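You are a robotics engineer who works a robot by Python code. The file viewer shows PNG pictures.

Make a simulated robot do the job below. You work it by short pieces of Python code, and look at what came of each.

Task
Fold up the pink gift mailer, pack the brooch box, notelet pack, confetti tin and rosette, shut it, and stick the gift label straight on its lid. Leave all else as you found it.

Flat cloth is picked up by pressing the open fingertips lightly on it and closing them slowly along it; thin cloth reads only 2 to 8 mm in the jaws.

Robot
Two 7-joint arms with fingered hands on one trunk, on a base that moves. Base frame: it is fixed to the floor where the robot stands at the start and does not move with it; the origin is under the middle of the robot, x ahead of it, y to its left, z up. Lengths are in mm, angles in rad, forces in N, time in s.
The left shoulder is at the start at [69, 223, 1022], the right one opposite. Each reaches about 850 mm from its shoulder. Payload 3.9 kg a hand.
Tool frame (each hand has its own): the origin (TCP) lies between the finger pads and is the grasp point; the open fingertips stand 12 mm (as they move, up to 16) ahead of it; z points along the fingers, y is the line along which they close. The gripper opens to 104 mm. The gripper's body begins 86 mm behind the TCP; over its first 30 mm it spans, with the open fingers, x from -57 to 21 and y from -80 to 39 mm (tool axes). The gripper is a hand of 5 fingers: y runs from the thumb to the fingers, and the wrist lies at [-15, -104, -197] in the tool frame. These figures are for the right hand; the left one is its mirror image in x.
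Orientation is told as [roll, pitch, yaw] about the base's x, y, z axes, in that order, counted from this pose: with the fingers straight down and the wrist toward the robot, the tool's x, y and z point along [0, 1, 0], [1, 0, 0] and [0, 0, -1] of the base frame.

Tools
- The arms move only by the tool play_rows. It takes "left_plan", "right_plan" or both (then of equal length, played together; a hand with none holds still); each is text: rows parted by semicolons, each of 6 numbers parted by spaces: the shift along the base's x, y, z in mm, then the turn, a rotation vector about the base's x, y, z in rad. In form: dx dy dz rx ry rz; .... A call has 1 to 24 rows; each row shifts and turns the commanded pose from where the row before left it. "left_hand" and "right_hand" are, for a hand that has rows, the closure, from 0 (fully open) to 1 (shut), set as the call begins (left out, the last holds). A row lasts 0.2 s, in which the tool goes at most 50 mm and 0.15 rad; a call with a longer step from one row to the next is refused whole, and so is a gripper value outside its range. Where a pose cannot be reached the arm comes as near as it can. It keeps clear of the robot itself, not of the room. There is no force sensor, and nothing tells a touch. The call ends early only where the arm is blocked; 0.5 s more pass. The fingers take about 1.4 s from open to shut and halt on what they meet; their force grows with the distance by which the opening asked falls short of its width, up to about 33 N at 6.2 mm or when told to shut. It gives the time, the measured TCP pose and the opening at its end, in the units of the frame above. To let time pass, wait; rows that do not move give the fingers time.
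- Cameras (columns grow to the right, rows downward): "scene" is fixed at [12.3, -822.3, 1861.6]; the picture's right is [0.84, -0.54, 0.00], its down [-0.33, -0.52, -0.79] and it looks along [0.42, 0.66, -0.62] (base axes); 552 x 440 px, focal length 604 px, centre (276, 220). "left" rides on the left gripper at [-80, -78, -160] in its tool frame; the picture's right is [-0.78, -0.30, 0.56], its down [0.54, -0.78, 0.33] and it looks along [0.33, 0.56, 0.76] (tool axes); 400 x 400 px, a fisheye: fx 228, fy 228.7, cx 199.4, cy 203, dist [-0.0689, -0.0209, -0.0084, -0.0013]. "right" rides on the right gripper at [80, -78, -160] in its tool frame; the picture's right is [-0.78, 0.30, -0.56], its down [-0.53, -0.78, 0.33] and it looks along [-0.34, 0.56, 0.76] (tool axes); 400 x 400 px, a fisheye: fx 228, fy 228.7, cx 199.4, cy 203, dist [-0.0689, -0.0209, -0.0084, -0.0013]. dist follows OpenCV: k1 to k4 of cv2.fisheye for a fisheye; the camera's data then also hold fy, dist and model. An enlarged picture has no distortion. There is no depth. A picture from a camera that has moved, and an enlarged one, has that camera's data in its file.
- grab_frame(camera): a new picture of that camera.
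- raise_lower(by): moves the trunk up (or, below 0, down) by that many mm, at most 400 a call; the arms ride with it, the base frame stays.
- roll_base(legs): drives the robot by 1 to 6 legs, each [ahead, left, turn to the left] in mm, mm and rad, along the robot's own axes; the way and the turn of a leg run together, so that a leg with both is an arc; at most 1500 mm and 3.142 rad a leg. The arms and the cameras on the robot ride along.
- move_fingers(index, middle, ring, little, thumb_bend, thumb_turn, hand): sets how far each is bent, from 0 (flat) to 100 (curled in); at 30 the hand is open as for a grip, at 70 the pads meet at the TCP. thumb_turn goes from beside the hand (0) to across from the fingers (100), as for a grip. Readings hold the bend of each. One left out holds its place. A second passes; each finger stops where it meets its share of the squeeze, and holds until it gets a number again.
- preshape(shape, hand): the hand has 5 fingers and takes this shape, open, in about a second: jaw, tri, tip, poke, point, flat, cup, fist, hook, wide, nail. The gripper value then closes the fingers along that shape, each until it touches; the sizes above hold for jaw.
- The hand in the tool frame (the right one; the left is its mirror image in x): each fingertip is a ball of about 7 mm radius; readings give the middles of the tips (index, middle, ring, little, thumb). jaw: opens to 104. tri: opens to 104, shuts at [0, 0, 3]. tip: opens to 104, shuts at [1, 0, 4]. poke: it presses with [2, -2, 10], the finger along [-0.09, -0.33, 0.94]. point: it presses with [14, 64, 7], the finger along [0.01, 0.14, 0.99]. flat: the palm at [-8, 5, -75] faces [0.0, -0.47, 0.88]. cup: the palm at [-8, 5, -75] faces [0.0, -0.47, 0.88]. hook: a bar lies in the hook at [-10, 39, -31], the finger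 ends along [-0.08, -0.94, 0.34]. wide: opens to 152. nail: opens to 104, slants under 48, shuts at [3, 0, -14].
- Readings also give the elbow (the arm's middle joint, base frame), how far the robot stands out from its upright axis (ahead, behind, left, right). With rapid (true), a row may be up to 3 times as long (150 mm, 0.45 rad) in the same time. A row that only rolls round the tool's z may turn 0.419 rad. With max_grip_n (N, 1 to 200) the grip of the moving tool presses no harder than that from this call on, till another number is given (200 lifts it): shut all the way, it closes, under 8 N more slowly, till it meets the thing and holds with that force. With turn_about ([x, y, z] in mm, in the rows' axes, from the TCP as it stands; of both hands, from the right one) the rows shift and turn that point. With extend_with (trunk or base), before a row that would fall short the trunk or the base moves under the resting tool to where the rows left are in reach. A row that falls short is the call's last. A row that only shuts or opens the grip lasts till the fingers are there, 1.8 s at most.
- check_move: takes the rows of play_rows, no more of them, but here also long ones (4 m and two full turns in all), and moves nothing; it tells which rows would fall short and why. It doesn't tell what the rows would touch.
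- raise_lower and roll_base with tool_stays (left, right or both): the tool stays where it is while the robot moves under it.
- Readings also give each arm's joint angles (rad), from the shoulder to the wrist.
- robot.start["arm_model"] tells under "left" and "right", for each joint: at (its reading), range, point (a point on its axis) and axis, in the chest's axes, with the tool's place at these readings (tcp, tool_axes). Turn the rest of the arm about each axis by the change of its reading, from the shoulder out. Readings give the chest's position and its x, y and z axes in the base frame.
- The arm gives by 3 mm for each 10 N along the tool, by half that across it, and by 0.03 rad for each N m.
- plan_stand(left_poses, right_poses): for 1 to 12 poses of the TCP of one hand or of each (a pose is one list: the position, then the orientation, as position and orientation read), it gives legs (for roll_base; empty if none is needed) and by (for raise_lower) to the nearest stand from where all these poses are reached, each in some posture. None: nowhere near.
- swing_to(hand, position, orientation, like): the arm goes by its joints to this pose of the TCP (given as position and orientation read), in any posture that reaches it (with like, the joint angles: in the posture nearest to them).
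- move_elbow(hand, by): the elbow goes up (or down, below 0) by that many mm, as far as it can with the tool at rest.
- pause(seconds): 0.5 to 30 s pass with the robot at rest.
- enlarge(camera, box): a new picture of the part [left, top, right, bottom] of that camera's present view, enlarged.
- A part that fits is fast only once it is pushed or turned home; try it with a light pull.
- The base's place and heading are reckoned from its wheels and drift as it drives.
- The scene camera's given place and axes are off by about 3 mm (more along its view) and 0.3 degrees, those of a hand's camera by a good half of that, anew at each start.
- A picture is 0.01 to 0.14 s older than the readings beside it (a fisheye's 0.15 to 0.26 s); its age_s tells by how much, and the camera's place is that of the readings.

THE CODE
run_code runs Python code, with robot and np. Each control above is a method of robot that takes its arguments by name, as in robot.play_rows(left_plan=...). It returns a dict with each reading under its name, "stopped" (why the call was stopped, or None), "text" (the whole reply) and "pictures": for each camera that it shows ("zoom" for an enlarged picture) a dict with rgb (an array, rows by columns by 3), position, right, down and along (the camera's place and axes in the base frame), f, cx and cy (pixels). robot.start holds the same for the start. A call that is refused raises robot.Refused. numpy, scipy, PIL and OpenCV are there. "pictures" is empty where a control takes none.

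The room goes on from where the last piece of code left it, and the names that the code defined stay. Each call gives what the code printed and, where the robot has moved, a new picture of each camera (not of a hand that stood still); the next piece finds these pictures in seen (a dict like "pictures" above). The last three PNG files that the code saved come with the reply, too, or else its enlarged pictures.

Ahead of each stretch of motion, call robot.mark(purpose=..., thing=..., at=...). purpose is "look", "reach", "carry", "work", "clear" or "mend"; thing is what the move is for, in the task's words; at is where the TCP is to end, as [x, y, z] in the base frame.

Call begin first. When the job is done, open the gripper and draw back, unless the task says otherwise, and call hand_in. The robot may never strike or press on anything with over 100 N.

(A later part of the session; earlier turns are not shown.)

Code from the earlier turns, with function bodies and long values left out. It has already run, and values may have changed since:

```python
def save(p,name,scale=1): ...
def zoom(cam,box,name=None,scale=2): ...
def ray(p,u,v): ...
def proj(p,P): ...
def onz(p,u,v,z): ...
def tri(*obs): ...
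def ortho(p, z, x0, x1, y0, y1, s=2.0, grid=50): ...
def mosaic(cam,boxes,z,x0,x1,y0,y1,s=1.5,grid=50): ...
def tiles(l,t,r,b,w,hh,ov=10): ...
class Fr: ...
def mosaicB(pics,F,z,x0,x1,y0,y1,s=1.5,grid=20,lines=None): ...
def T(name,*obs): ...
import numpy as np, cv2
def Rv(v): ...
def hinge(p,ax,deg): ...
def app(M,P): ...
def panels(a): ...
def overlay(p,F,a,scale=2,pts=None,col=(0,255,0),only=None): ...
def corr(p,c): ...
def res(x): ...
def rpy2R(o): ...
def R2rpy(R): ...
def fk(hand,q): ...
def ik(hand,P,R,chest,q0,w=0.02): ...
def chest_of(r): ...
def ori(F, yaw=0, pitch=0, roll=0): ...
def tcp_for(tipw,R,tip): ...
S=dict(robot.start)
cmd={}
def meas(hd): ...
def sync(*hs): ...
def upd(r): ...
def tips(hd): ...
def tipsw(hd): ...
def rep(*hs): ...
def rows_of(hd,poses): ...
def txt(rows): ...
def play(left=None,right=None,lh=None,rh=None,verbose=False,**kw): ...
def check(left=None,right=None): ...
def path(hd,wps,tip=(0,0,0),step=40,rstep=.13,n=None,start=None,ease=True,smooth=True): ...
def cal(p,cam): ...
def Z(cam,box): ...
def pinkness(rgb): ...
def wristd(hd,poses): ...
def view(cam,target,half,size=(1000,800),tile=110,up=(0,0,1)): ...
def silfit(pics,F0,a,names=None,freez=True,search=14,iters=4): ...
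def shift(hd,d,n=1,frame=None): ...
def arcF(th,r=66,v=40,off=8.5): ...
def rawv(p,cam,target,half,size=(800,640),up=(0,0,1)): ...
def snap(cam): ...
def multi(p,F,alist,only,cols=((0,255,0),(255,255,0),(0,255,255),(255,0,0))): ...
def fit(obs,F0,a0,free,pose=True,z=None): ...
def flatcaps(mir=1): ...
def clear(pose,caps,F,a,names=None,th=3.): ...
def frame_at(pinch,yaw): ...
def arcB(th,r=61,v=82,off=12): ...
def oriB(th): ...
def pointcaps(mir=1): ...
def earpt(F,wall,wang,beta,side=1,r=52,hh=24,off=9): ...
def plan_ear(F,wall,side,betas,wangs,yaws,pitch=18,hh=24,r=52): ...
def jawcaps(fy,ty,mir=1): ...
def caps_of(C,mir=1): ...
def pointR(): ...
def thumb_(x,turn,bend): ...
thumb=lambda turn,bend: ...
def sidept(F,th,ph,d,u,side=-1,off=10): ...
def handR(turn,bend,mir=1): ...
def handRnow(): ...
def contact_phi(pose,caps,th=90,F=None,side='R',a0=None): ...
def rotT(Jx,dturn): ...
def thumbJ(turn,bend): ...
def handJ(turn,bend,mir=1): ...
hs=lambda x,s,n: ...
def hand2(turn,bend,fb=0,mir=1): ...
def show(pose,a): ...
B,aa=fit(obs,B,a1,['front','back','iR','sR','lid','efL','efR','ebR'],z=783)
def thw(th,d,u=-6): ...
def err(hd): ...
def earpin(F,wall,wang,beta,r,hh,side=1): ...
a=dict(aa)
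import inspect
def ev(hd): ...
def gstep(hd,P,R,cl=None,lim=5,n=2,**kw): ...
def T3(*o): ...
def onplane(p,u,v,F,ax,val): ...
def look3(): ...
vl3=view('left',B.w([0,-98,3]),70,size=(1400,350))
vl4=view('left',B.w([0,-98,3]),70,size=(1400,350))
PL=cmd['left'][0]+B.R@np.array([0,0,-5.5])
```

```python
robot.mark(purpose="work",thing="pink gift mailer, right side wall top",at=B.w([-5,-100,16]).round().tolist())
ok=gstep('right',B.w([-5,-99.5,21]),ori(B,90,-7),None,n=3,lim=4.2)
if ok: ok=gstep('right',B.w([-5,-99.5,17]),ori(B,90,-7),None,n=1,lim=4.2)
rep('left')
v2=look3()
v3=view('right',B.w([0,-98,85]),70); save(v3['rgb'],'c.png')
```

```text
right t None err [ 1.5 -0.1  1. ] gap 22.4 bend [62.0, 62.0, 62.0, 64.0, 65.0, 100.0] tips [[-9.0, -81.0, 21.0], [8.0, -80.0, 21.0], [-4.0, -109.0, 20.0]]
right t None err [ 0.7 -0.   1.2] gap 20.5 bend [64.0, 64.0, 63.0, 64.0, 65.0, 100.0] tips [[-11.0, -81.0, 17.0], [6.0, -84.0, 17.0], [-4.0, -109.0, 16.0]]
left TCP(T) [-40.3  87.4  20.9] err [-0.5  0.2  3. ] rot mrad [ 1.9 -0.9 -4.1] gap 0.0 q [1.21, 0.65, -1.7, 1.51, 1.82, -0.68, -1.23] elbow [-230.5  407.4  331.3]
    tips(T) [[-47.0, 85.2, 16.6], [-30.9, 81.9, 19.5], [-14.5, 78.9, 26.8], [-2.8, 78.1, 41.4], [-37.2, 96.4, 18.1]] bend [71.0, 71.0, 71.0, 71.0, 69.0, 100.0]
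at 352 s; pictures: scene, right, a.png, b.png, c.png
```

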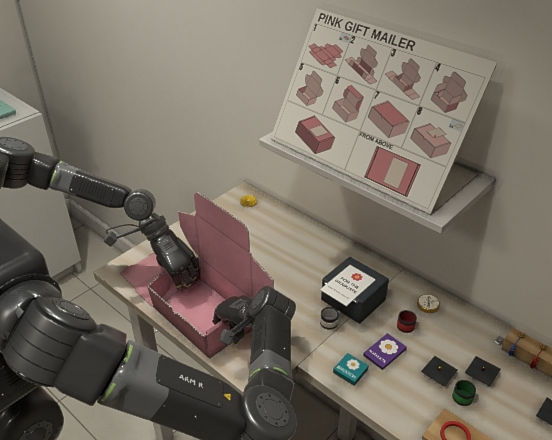

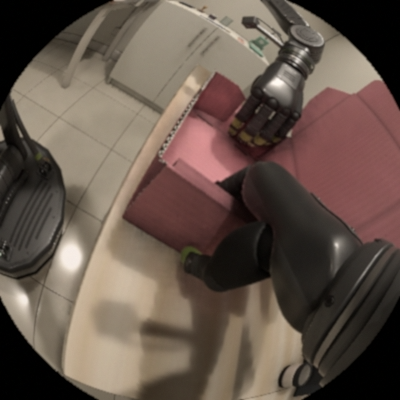

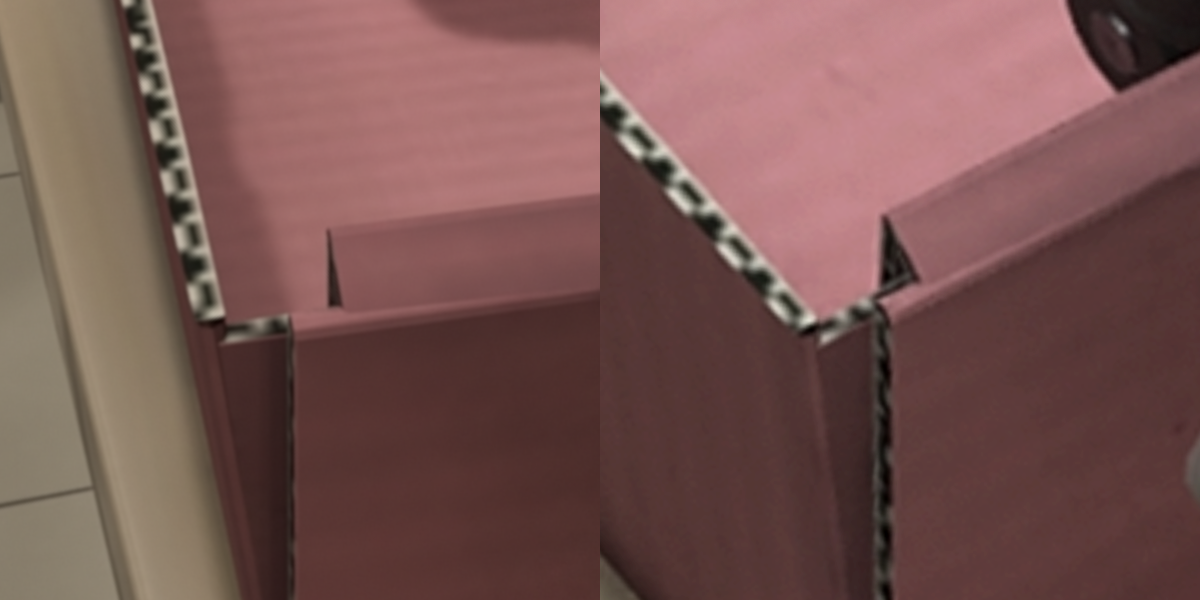

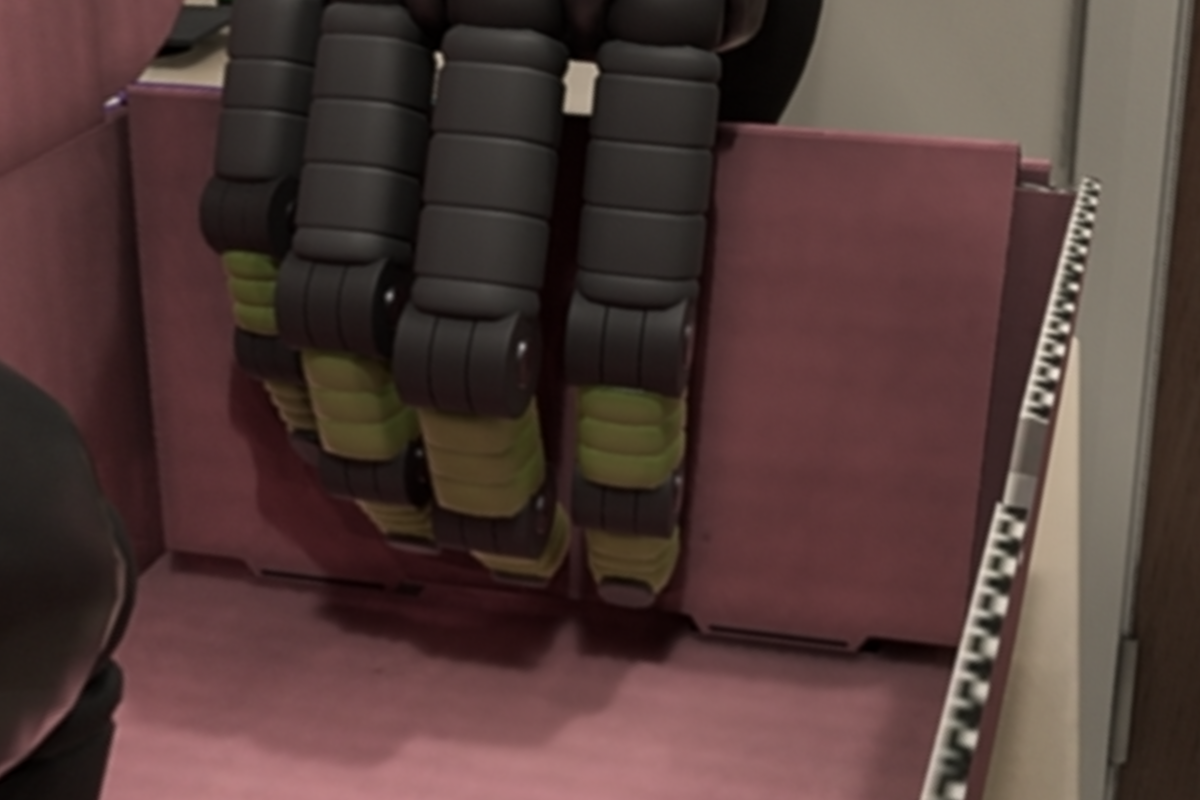

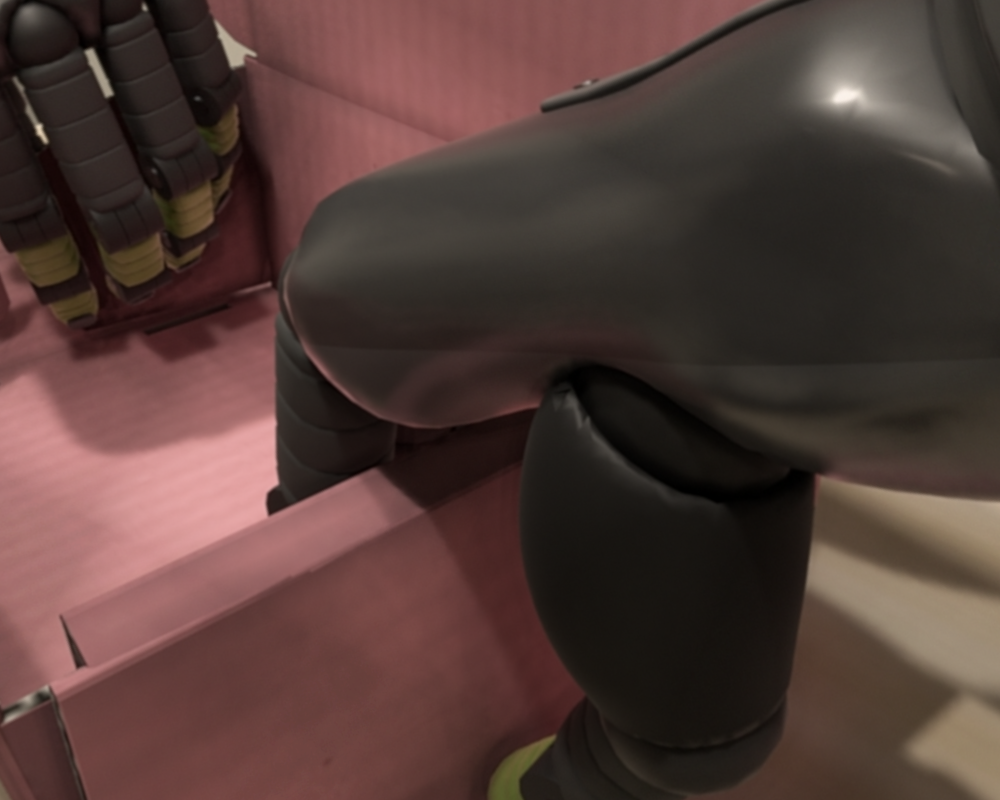

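```python
ok=gstep('right',B.w([-5,-101,16]),ori(B,90,1),1.0,n=4,max_grip_n=200)
rep('left')
v2=look3()
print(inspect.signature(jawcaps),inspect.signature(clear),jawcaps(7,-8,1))
```

```text
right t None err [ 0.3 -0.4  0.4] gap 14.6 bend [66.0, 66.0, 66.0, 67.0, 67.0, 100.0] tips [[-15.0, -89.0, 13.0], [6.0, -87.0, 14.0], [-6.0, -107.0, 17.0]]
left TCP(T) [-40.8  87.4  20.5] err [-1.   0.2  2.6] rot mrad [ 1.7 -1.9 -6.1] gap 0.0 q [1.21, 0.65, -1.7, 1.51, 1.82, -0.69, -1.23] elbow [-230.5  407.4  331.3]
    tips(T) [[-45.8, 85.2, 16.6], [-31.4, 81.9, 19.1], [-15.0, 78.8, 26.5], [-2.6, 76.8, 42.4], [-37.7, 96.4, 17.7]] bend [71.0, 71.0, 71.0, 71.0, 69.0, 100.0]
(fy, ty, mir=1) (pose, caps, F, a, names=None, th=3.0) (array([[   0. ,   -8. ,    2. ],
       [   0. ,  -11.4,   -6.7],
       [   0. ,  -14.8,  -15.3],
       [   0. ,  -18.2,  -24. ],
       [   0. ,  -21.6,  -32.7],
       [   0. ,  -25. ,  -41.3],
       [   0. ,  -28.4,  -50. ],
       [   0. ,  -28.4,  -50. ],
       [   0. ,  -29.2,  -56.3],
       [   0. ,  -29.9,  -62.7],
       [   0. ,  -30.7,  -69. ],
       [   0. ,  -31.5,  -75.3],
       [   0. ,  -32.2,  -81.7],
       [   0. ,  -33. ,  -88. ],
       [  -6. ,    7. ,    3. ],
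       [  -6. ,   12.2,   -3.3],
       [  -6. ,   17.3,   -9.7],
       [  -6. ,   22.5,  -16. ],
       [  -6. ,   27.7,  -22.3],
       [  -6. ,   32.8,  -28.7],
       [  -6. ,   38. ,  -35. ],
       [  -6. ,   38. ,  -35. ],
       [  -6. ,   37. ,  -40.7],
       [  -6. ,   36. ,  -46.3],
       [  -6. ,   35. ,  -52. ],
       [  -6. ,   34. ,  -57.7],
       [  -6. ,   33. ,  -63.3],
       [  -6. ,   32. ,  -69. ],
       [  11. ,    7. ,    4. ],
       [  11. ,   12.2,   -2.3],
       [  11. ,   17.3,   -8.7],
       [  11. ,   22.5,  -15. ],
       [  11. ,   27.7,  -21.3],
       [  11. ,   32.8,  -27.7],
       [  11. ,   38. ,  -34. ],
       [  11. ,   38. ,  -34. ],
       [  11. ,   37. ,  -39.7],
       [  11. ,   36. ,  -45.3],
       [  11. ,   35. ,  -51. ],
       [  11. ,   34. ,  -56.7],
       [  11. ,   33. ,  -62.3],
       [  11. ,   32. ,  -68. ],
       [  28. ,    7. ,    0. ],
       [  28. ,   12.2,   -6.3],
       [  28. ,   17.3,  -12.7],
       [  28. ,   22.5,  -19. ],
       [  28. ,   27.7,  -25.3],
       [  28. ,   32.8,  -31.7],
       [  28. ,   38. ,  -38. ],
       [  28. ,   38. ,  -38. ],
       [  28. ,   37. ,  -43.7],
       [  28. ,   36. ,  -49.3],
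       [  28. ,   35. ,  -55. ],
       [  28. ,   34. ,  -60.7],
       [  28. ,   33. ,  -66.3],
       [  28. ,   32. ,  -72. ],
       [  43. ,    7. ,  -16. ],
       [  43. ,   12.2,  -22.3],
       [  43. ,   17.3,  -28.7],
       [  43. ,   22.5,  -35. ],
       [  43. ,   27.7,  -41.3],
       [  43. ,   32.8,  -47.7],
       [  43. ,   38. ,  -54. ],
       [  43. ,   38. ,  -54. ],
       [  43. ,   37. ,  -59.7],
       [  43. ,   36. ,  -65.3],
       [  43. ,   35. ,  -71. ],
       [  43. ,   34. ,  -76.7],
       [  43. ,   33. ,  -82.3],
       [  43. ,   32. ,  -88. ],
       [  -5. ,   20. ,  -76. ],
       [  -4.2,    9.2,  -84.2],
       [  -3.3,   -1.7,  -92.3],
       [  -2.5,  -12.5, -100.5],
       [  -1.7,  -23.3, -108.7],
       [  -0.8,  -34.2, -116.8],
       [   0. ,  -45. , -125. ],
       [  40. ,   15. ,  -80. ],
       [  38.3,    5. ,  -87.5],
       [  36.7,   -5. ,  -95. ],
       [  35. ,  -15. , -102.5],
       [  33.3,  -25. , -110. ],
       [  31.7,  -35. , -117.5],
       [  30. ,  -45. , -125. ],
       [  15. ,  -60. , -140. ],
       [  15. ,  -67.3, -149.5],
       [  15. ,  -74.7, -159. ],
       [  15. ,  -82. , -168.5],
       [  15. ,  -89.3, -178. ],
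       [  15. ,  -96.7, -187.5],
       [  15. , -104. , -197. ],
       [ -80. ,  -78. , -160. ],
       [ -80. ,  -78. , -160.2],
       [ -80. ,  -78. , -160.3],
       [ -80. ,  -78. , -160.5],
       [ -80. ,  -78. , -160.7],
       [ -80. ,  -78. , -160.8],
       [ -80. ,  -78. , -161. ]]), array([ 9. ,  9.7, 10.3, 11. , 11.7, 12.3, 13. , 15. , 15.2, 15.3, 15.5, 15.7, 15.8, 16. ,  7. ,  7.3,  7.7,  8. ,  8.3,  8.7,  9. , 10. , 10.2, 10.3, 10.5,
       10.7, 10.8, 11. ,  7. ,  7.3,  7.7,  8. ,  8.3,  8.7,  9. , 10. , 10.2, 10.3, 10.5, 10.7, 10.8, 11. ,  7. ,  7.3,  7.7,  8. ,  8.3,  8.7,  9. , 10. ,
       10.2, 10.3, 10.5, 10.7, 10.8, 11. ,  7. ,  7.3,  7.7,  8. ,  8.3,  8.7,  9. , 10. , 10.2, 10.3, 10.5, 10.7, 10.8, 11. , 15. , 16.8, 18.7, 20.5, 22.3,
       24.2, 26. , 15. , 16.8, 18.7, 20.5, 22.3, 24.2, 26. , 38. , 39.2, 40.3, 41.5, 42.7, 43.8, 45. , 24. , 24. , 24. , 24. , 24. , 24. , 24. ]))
at 353 s; pictures: scene, right, a.png, b.png
```

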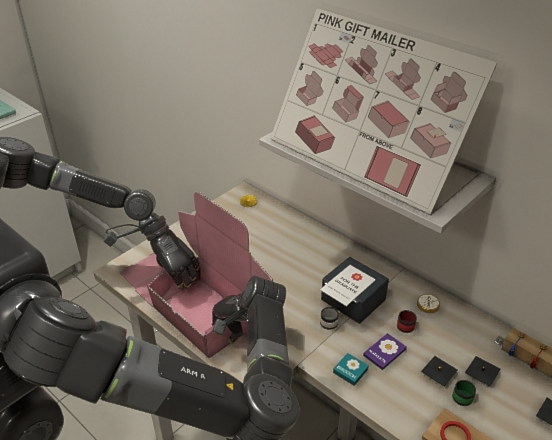

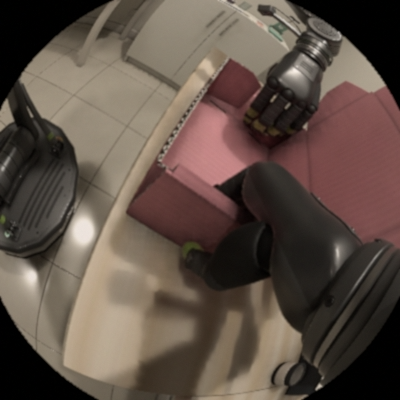

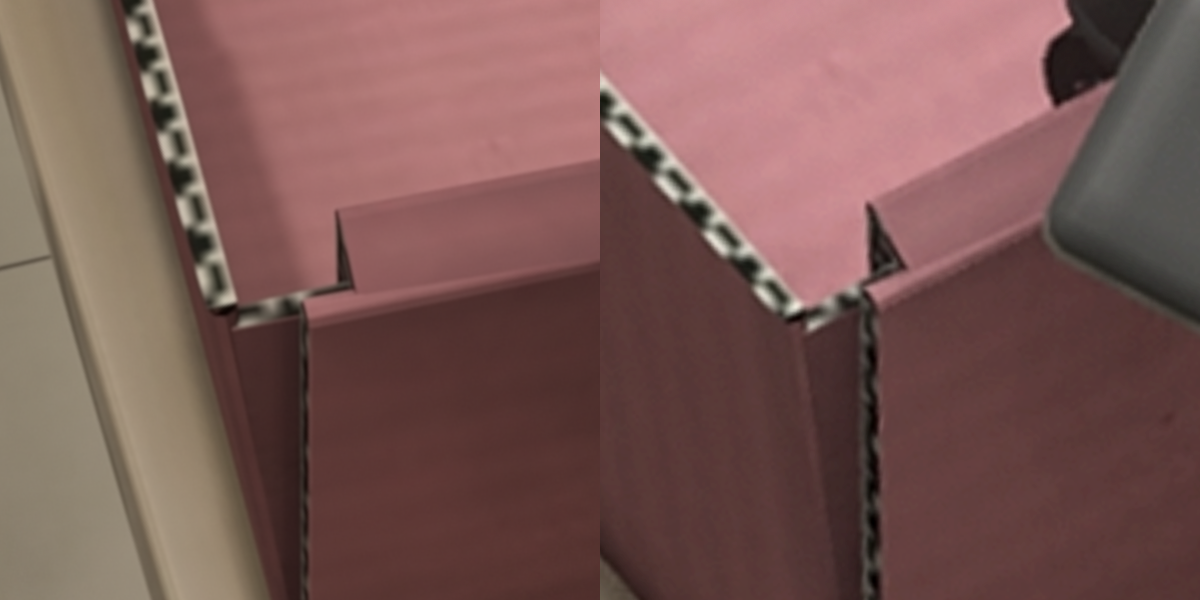

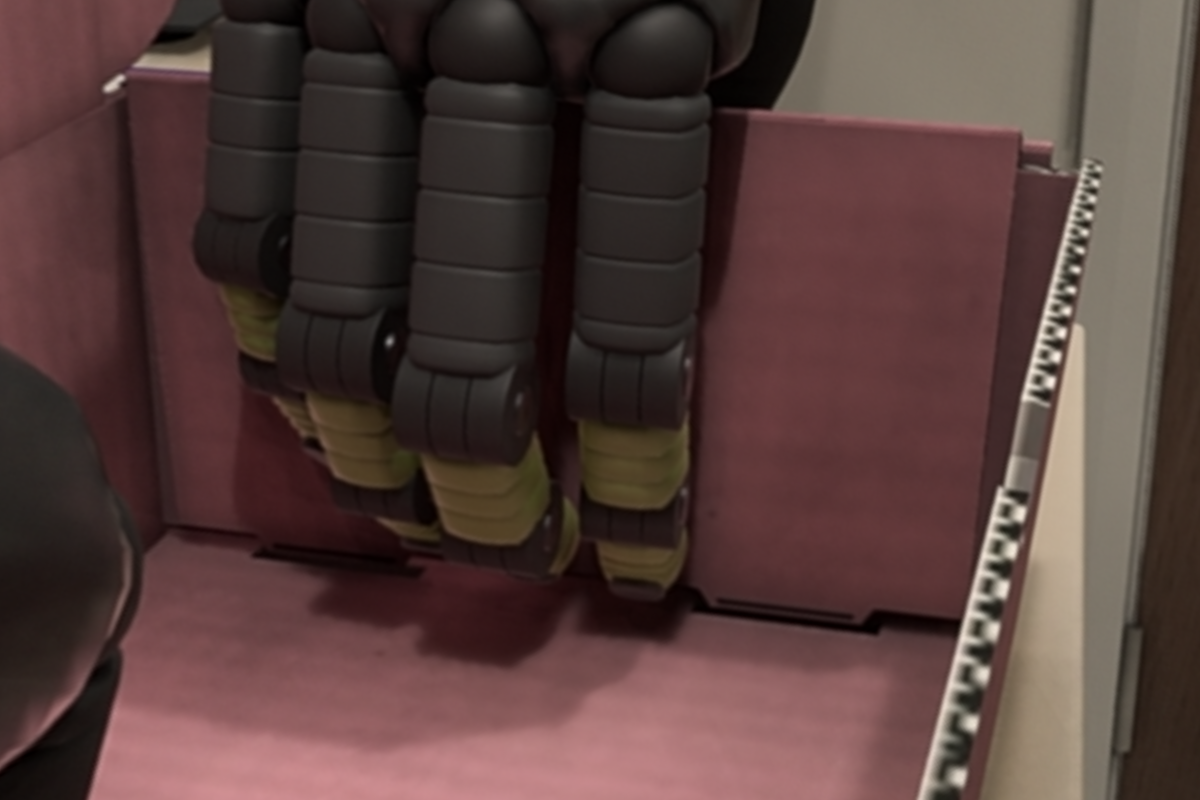

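```python
def wcaps(pose,caps): P,R=pose; return P+caps[0]@R.T,caps[1]
def hh(poseL,capsL,poseR,capsR):
    A,ra=wcaps(poseL,capsL); C,rc=wcaps(poseR,capsR)
    d=np.linalg.norm(A[:,None]-C[None],axis=2)-ra[:,None]-rc[None]; i,j=np.unravel_index(d.argmin(),d.shape); return round(float(d.min()),1),int(i),int(j)
a.update(back=90,front=84.5,iR=178,sR=90)
B0=B; B=Fr(*B0.w([4.2,2.0,0])[:2],B0.a,B0.o[2])
v1=view('scene',B.w([0,0,110]),230); save(overlay(v1,B,a,1),'a.png')
THc=np.array([0,-8,3.])
cR=jawcaps(13,-12,-1); cL=jawcaps(7,-8,1)
for yaw in (0,-15,-30):
  for pit in (-25,-35,-45):
    R=ori(B,yaw,pit); P=tcp_for(B.w([-58,-99.5,90]),R,THc)
    print(yaw,pit,hh((P,R),cL,cmd['right'],cR),wristd('left',[(P,R)]),clear((P,R),cL,B,a,['front','lid','wR']))
```

```text
0 -25 (-0.5, 18, 73) [421] {'front': (13, 0), 'lid': (87, 5), 'wR': (87, 3), 'table': 85}
0 -35 (5.4, 17, 73) [427] {'front': (11, 0), 'lid': (96, 5), 'wR': (97, 5), 'table': 85}
0 -45 (9.7, 28, 71) [441] {'front': (9, 0), 'lid': (106, 5), 'wR': (106, 5), 'table': 85}
-15 -25 (-0.1, 19, 74) [396] {'front': (13, 0), 'lid': (82, 7), 'wR': (84, 7), 'table': 85}
-15 -35 (5.1, 30, 72) [399] {'front': (11, 0), 'lid': (91, 7), 'wR': (94, 7), 'table': 85}
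-15 -45 (7.0, 28, 71) [411] {'front': (9, 0), 'lid': (102, 7), 'wR': (104, 5), 'table': 85}
-30 -25 (-2.3, 43, 71) [384] {'front': (13, 0), 'lid': (75, 9), 'wR': (78, 7), 'table': 85}
-30 -35 (0.7, 42, 71) [384] {'front': (12, 0), 'lid': (86, 9), 'wR': (87, 7), 'table': 85}
-30 -45 (2.9, 42, 71) [395] {'front': (9, 0), 'lid': (95, 7), 'wR': (97, 7), 'table': 85}
at 353 s; pictures: a.png
```

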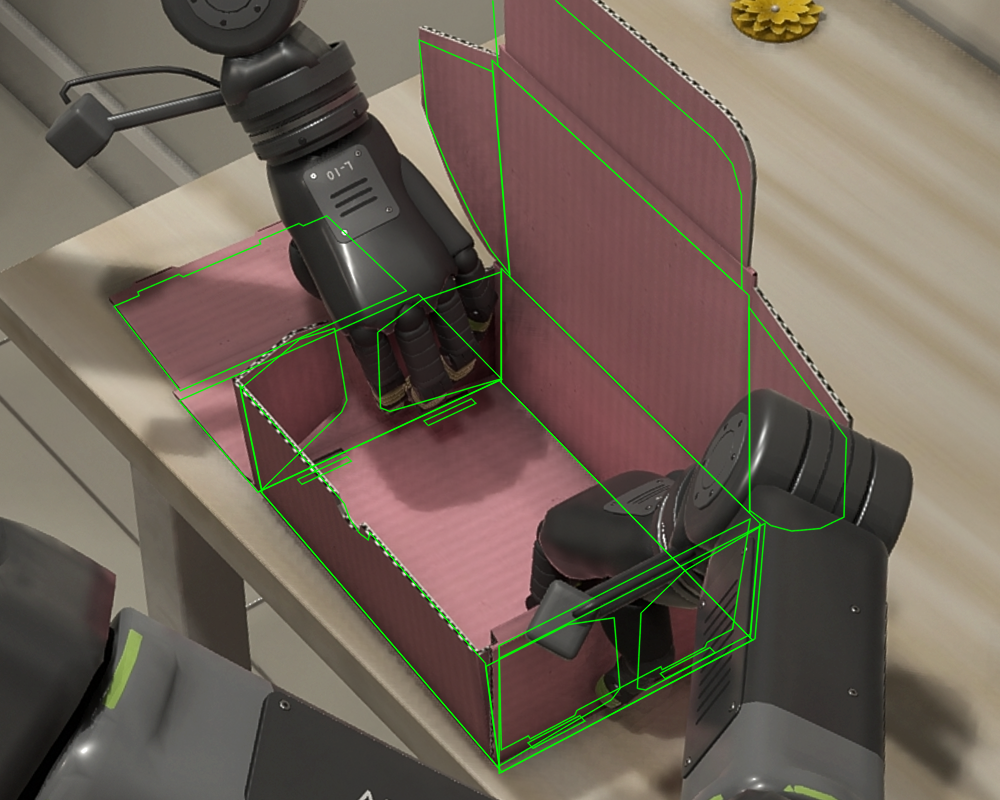

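```python
robot.mark(purpose="reach",thing="pink gift mailer, top of right side wall",at=B.w([-55,-100,100]).round().tolist())
P0,R0=cmd['left']; p0=B.l(P0); print(p0)
RP=ori(B,-5,-42)
p1=path('left',[(B.w(p0+[0,0,2]),None)],n=2,ease=False)+[]
p1=p1+path('left',[(B.w(p0+[-4,1,40]),None),(B.w(p0+[-16,0,88]),ori(B,-90,0,12))],start=p1[-1],step=35)
p2=path('left',[(B.w([-35,50,125]),ori(B,-55,-18,5)),(B.w([-55,-50,125]),ori(B,-15,-38)),(tcp_for(B.w([-57,-100,103]),RP,THc),RP)],start=p1[-1],step=45,rstep=.14)
print(len(p1),len(p2),wristd('left',p1+p2))
print([min(v[0] if isinstance(v,tuple) else 999 for v in clear(p,cL,B,a,['front','lid','wL','wR','efL','tuck']).values()) for p in p1+p2])
print([hh(p,cL,cmd['right'],cR)[0] for p in p2])
r=check(left=p1+p2)
```

```text
[ 14.1 113.8  16.9]
6 13 [490, 490, 482, 466, 444, 432, 423, 404, 386, 369, 355, 341, 330, 325, 325, 334, 351, 390, 418]
[10, 10, 11, 12, 18, 22, 26, 30, 35, 39, 43, 46, 44, 42, 40, 37, 35, 28, 22]
[129.9, 125.1, 119.8, 114.5, 104.9, 92.3, 79.6, 67.5, 55.8, 45.0, 34.1, 15.0, 8.1]
every row is in reach
left fingertips at the last pose, as now bent (base frame): [[372.0, -11.0, 894.0], [371.0, 4.0, 895.0], [367.0, 21.0, 897.0], [356.0, 36.0, 906.0], [361.0, -6.0, 885.0]]
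at 353 s; pictures: scene
```

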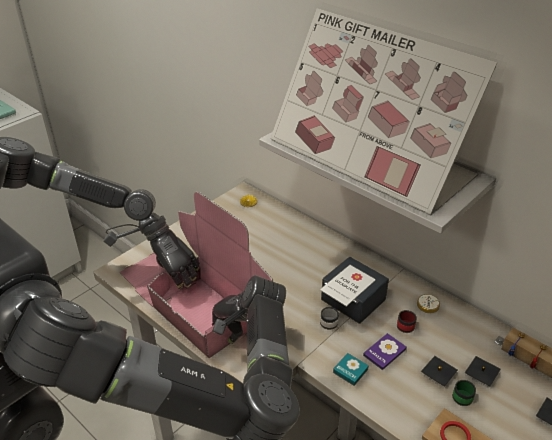

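```python
r=play(left=p1,lh=0.72,max_grip_n=200)
print(ev('left'),ev('right'))
if not r.get('stopped'): r=play(left=p2,lh=1.0)
rep('left','right')
print(B.l(tipsw('left')).round(1))
v1=view('scene',B.w([-55,-100,85]),70,size=(700,700)); v3=view('right',B.w([-55,-100,85]),60,size=(700,700)); save(np.hstack([v1['rgb'],v3['rgb']]),'a.png')
v2=view('left',B.w([-55,-100,70]),80); save(v2['rgb'],'b.png')
```

```text
[-2.  -0.3 -1.1] [-0.1 -0.6  0. ]
left TCP(T) [-124.2 -123.4  112.3] err [-2.2 -1.7  0.7] rot mrad [ 0.9  0.9 -6.7] gap 0.1 q [0.33, 0.04, -1.34, 1.83, -0.96, -1.33, 1.22] elbow [-381.2  220.5  122.6]
    tips(T) [[-117.5, -132.8, 113.0], [-120.4, -116.6, 110.0], [-116.1, -96.7, 115.5], [-120.9, -80.9, 125.8], [-124.0, -125.6, 113.5]] bend [68.0, 72.0, 71.0, 71.0, 75.0, 100.0]
right TCP(T) [ -78.4 -128.4   16.2] err [-0.1 -1.1 -0.8] rot mrad [  4.4 -14.4  -7.2] gap 11.6 q [0.82, 0.75, -1.16, 1.62, 1.49, -0.99, -0.87] elbow [-298.4 -431.3  261.9]
    tips(T) [[-86.3, -114.9, 11.5], [-66.4, -116.0, 14.3], [-49.6, -118.7, 15.7], [-36.3, -120.5, 28.2], [-80.8, -133.3, 16.0]] bend [66.0, 67.0, 67.0, 69.0, 67.0, 100.0]
[[ -47.9 -111.2  112. ]
 [ -51.9  -95.2  109. ]
 [ -49.   -75.1  114.5]
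 [ -54.9  -59.7  124.8]
 [ -54.8 -104.5  112.5]]
at 363 s; pictures: scene, right, left, a.png, b.png
```

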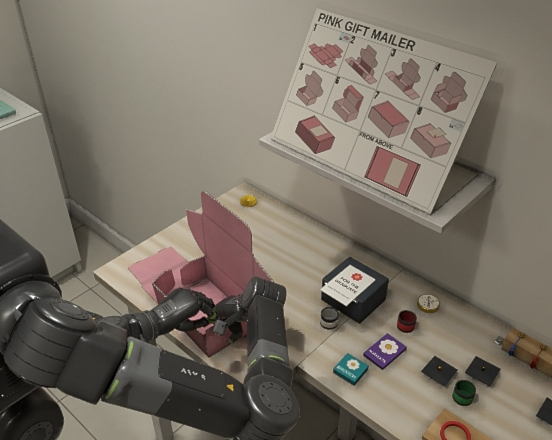

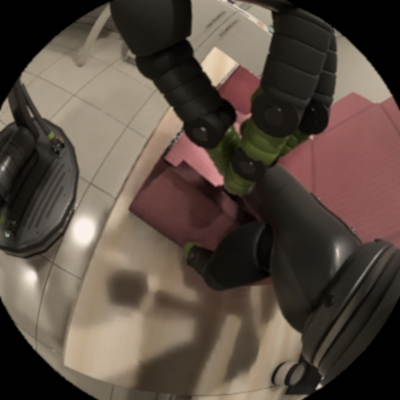

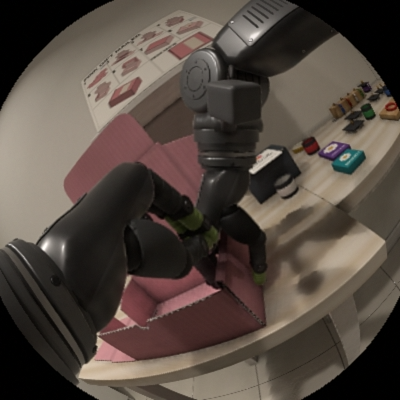

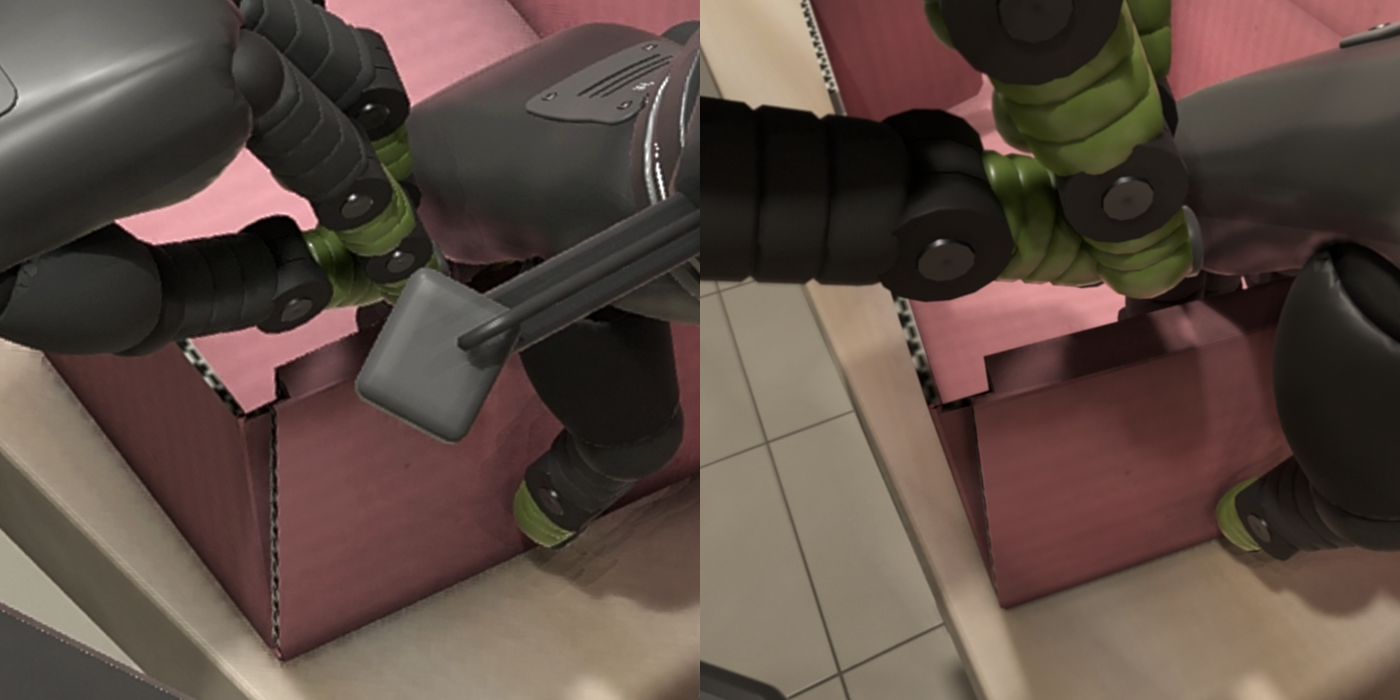

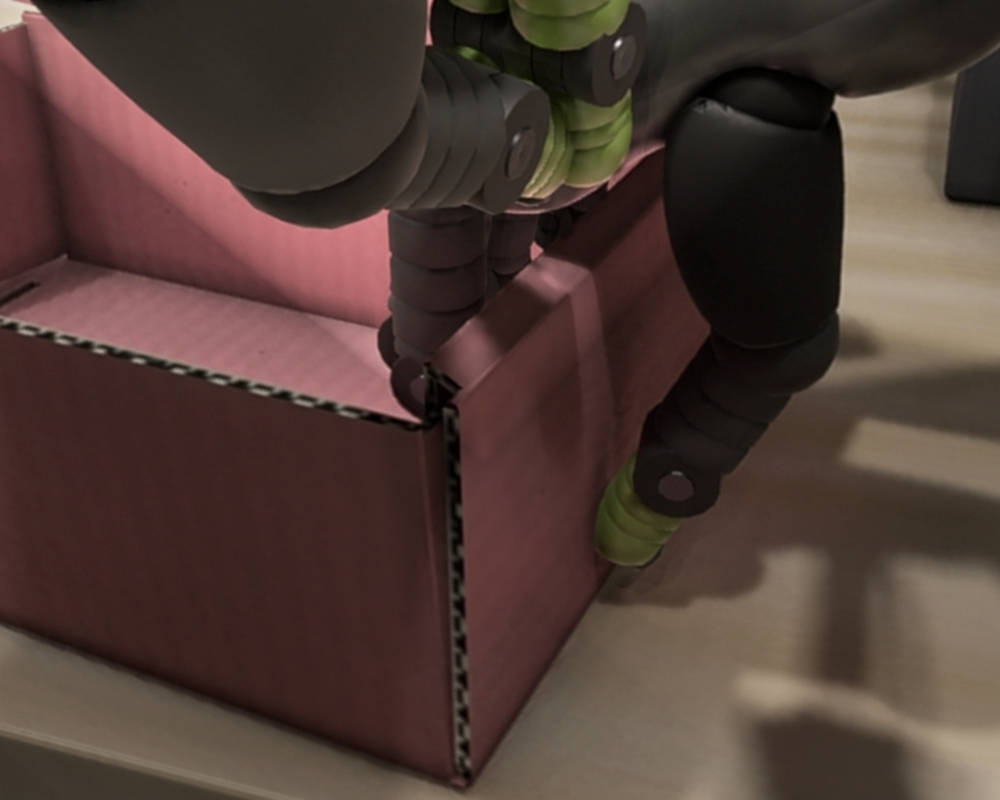

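```python
q1=view('left',B.w([-70,-103,76]),22,size=(700,700)); q2=view('left',B.w([-70,-105,5]),22,size=(700,700)); save(np.hstack([q1['rgb'],q2['rgb']]),'a.png')
q3=view('right',B.w([-66,-100,78]),22,size=(700,700)); q4=view('right',B.w([-70,-105,5]),22,size=(700,700)); save(np.hstack([q3['rgb'],q4['rgb']]),'b.png')
v1=view('scene',B.w([20,20,110]),230); save(overlay(v1,B,a,1),'c.png')
print(B.l(q1['position']),B.l(q3['position']))
```

```text
[-226.7 -167.8  179.5] [ -89.9 -180.5  177.7]
at 363 s; pictures: a.png, b.png, c.png
```

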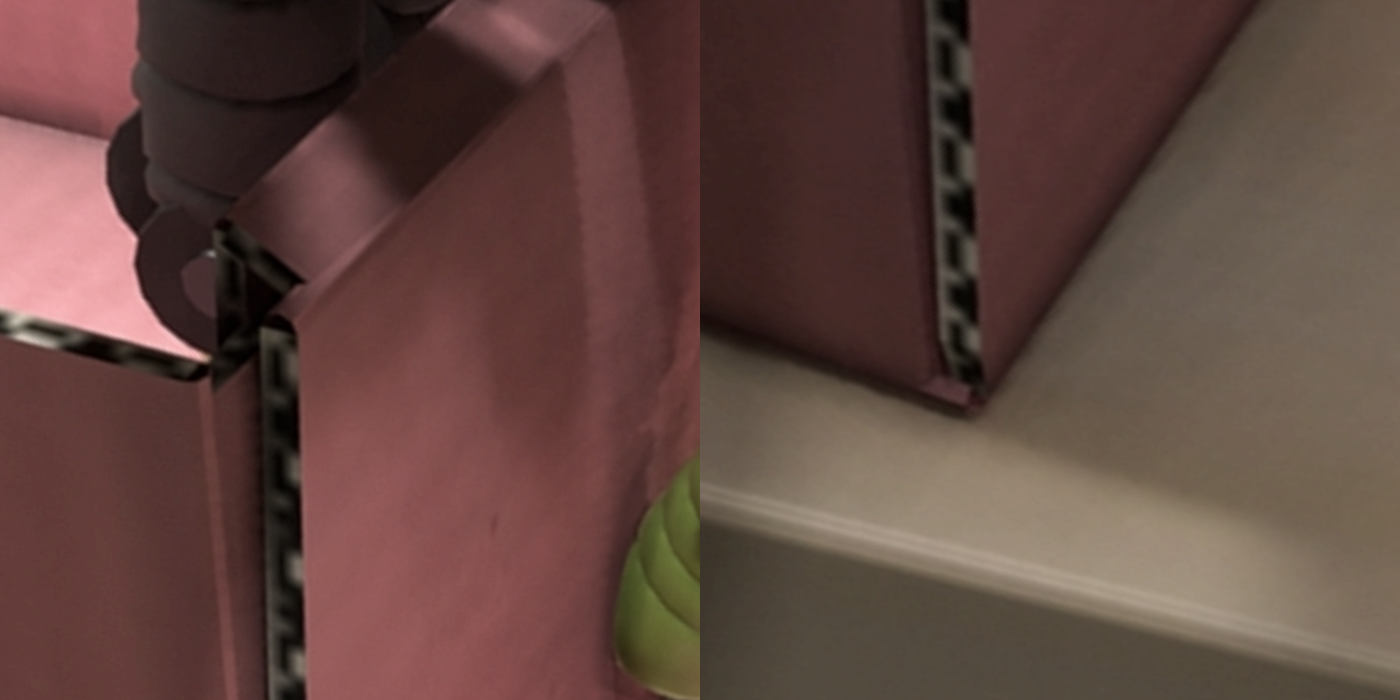

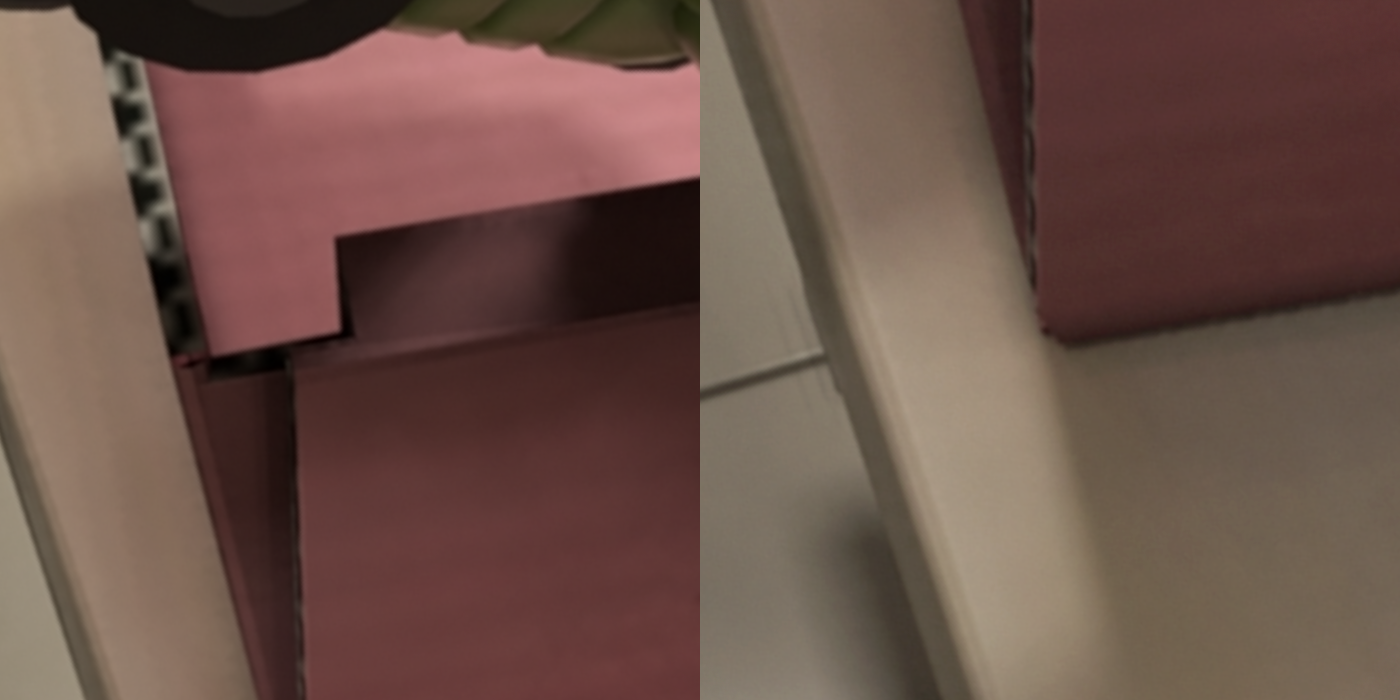

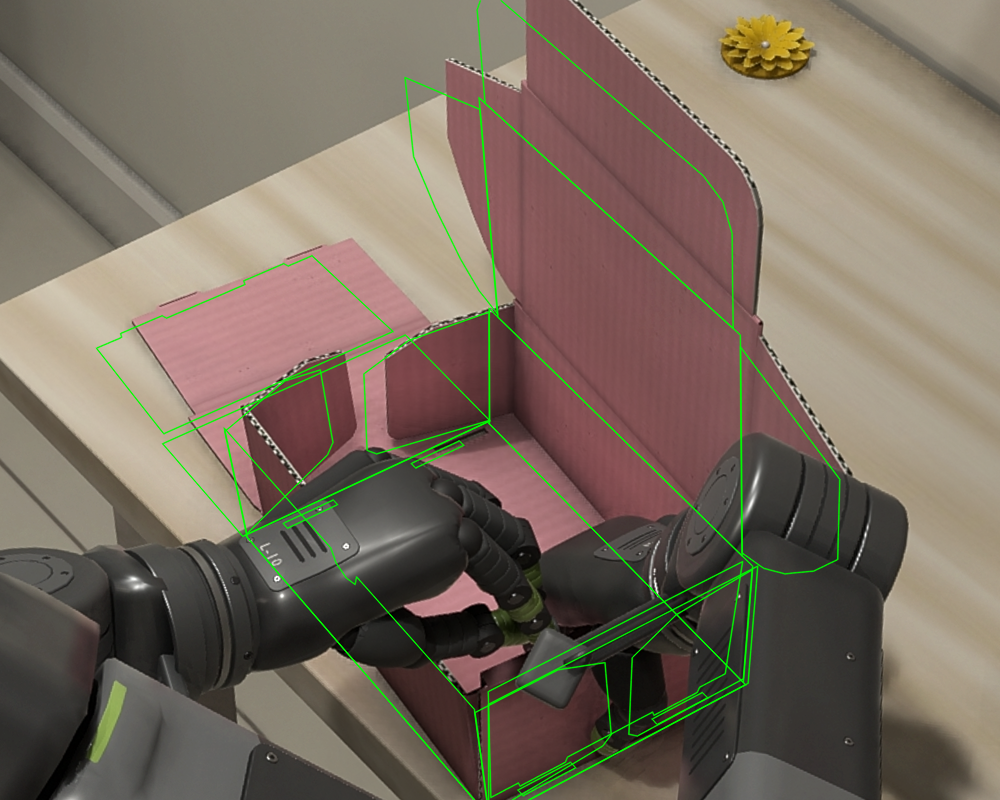

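```python
print('inner top front',T3((q1,218,220),(q3,335,237)),'outer top',T3((q1,262,320),(q3,288,352)),'front top',T3((q1,211,365),(q3,190,357)),'base',T3((q2,280,405),(q4,358,340)))
obs=[(v1,(514,414),'base',2),(v1,(244,408),'front',2),(v1,(133,323),'iL',11),(v1,(352,238),'iL',2),(q2,(275,402),'base',0),(q4,(355,335),'base',0),(q1,(207,370),'front',8),(q3,(190,357),'front',8),(v1,(524,83),'lid',2),(v1,(760,318),'lid',3)]
Bn,aa=fit(obs,B,dict(a,lid=2,sL=0,iL=0),['front','lid','sL'],z=783)
B=Bn; a.update(aa); print(B.l(tipsw('left')).round(1),B.l(tipsw('right')).round(1))
print('inner top front',T3((q1,218,220),(q3,335,237)),'outer top',T3((q1,262,320),(q3,288,352)))
```

```text
inner top front (array([-64.6, -91.7,  79.9]), array([0.3, 0.3])) outer top (array([-69.3, -97. ,  76.1]), array([0.4, 0.4])) front top (array([-75.5, -96. ,  76.3]), array([0.2, 0.2])) base (array([-68.2, -99.8,  -4.4]), array([0.5, 0.5]))
fit T [-53.4 -23.3   1. ] yaw -7.58 {'front': 84.6, 'back': 90.0, 'ebL': 80.0, 'efL': 72.2, 'lid': 0.6, 'efR': 89.0, 'ebR': 89.0, 'sR': 90.0, 'iR': 178.0, 'sL': 0.3, 'iL': 0.0} res mm [0.8 0.8 0.8 0.7 1.5 1.7 1.7 1.1 1.  3.6]
[[ -49.2 -117.   112. ]
 [ -54.1 -101.3  109. ]
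 [ -52.5  -81.1  114.5]
 [ -59.4  -66.1  124.8]
 [ -56.5 -110.8  112.5]] [[ -20.6  -95.2   10.5]
 [  -0.7  -93.6   13.3]
 [  16.3  -94.    14.7]
 [  29.7  -94.1   27.2]
 [ -12.7 -112.6   15. ]]
inner top front (array([-67. , -98.6,  79.9]), array([0.3, 0.3])) outer top (array([ -71.4, -104.1,   76.1]), array([0.4, 0.4]))
at 363 s; pictures: none, as the robot has not moved
```

```python
robot.mark(purpose="work",thing="pink gift mailer, press right side wall's top",at=B.w([-57,-100,85]).round().tolist())
def gshift(hd,d,n=1,lim=4.5,cl=None,F=None,**kw):
    return gstep(hd,cmd[hd][0]+(F or B).R@np.array(d,float),cmd[hd][1],cl,lim=lim,n=n,**kw)
ok=gshift('left',[-2,0.5,-20],n=2)
for i in range(3):
    if ok: ok=gshift('left',[0,0,-3.5],lim=5.5)
print('R',ev('right'),S['right_finger_gap'])
def lookC():
    q1=view('left',B.w([-62,-103,80]),30,size=(700,700)); q3=view('right',B.w([-62,-103,80]),30,size=(700,700)); save(np.hstack([q1['rgb'],q3['rgb']]),'a.png')
    v1=view('scene',B.w([-45,-100,85]),80); save(v1['rgb'],'b.png'); return q1,q3
q1,q3=lookC()
```

```text
left t None err [-2.4  0.3  1.1] gap 0.1 bend [68.0, 72.0, 71.0, 71.0, 76.0, 100.0] tips [[-52.0, -113.0, 92.0], [-57.0, -97.0, 90.0], [-58.0, -107.0, 93.0]]
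left t None err [-2.9 -0.9  2.3] gap 0.1 bend [68.0, 72.0, 71.0, 71.0, 76.0, 100.0] tips [[-53.0, -114.0, 89.0], [-57.0, -98.0, 88.0], [-58.0, -109.0, 91.0]]
left t None err [-2.9 -1.9  1.1] gap 0.1 bend [68.0, 72.0, 71.0, 71.0, 76.0, 100.0] tips [[-52.0, -115.0, 85.0], [-57.0, -96.0, 82.0], [-57.0, -107.0, 89.0]]
left t None err [-1.8 -1.3  0. ] gap 0.1 bend [71.0, 72.0, 71.0, 71.0, 76.0, 100.0] tips [[-54.0, -115.0, 79.0], [-56.0, -95.0, 77.0], [-54.0, -107.0, 87.0]]
R [ 0.1 -2.   0.4] 11.0
at 366 s; pictures: scene, left, a.png, b.png
```

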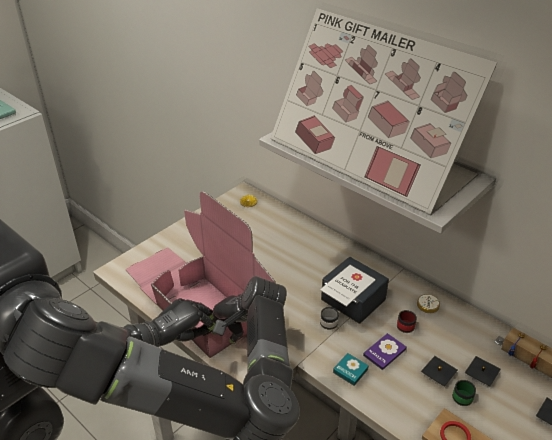

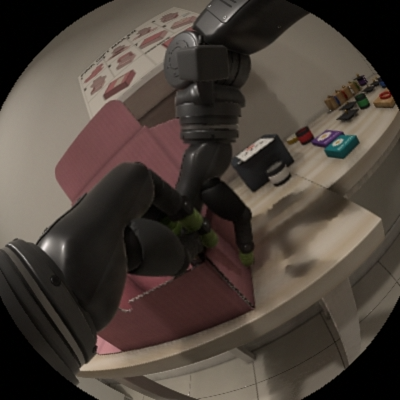

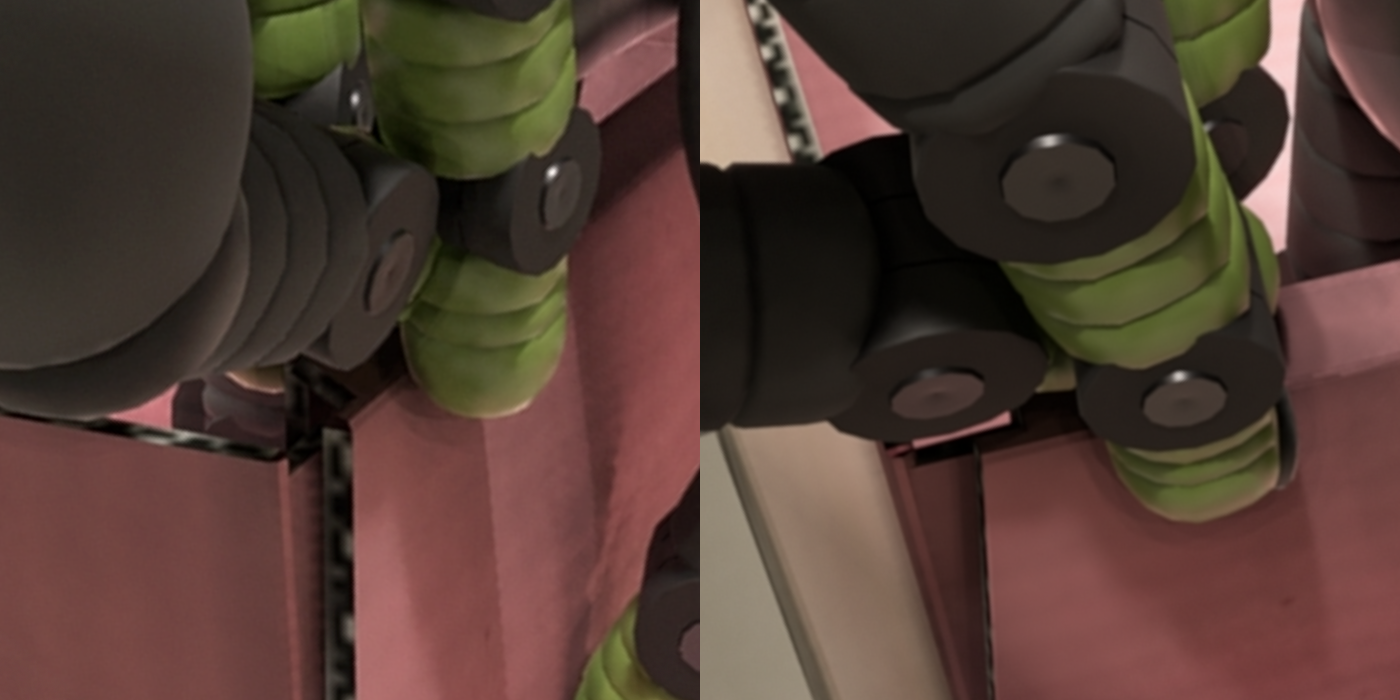

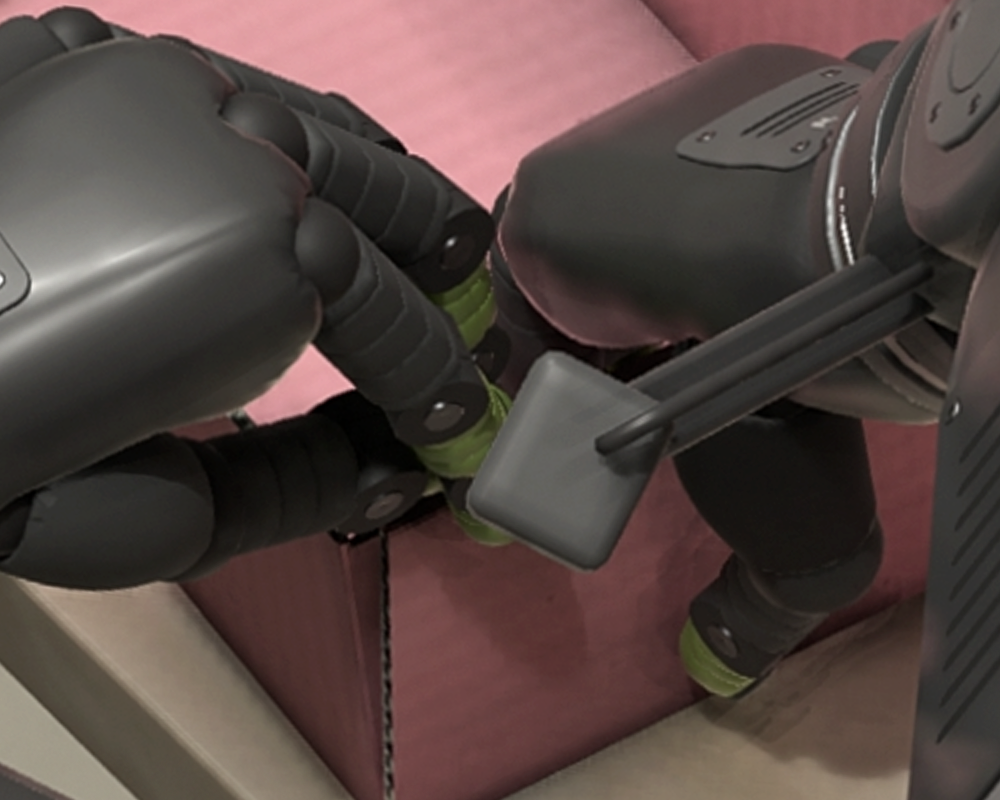

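```python
ok=True
for i in range(3):
    if ok: ok=gshift('left',[0,1,-3.5],lim=5.0)
print('R',ev('right'),S['right_finger_gap'])
q1,q3=lookC()
```

```text
left t None err [-2.4 -1.9  2.8] gap 0.1 bend [71.0, 72.0, 71.0, 71.0, 76.0, 100.0] tips [[-56.0, -114.0, 79.0], [-57.0, -95.0, 77.0], [-54.0, -106.0, 87.0]]
left t None err [-3.2 -1.5  5.8] gap 0.1 bend [71.0, 72.0, 71.0, 71.0, 75.0, 100.0] tips [[-56.0, -114.0, 77.0], [-57.0, -94.0, 78.0], [-55.0, -107.0, 88.0]]
R [ 0.  -1.8  0.5] 11.1
at 368 s; pictures: scene, a.png, b.png
```

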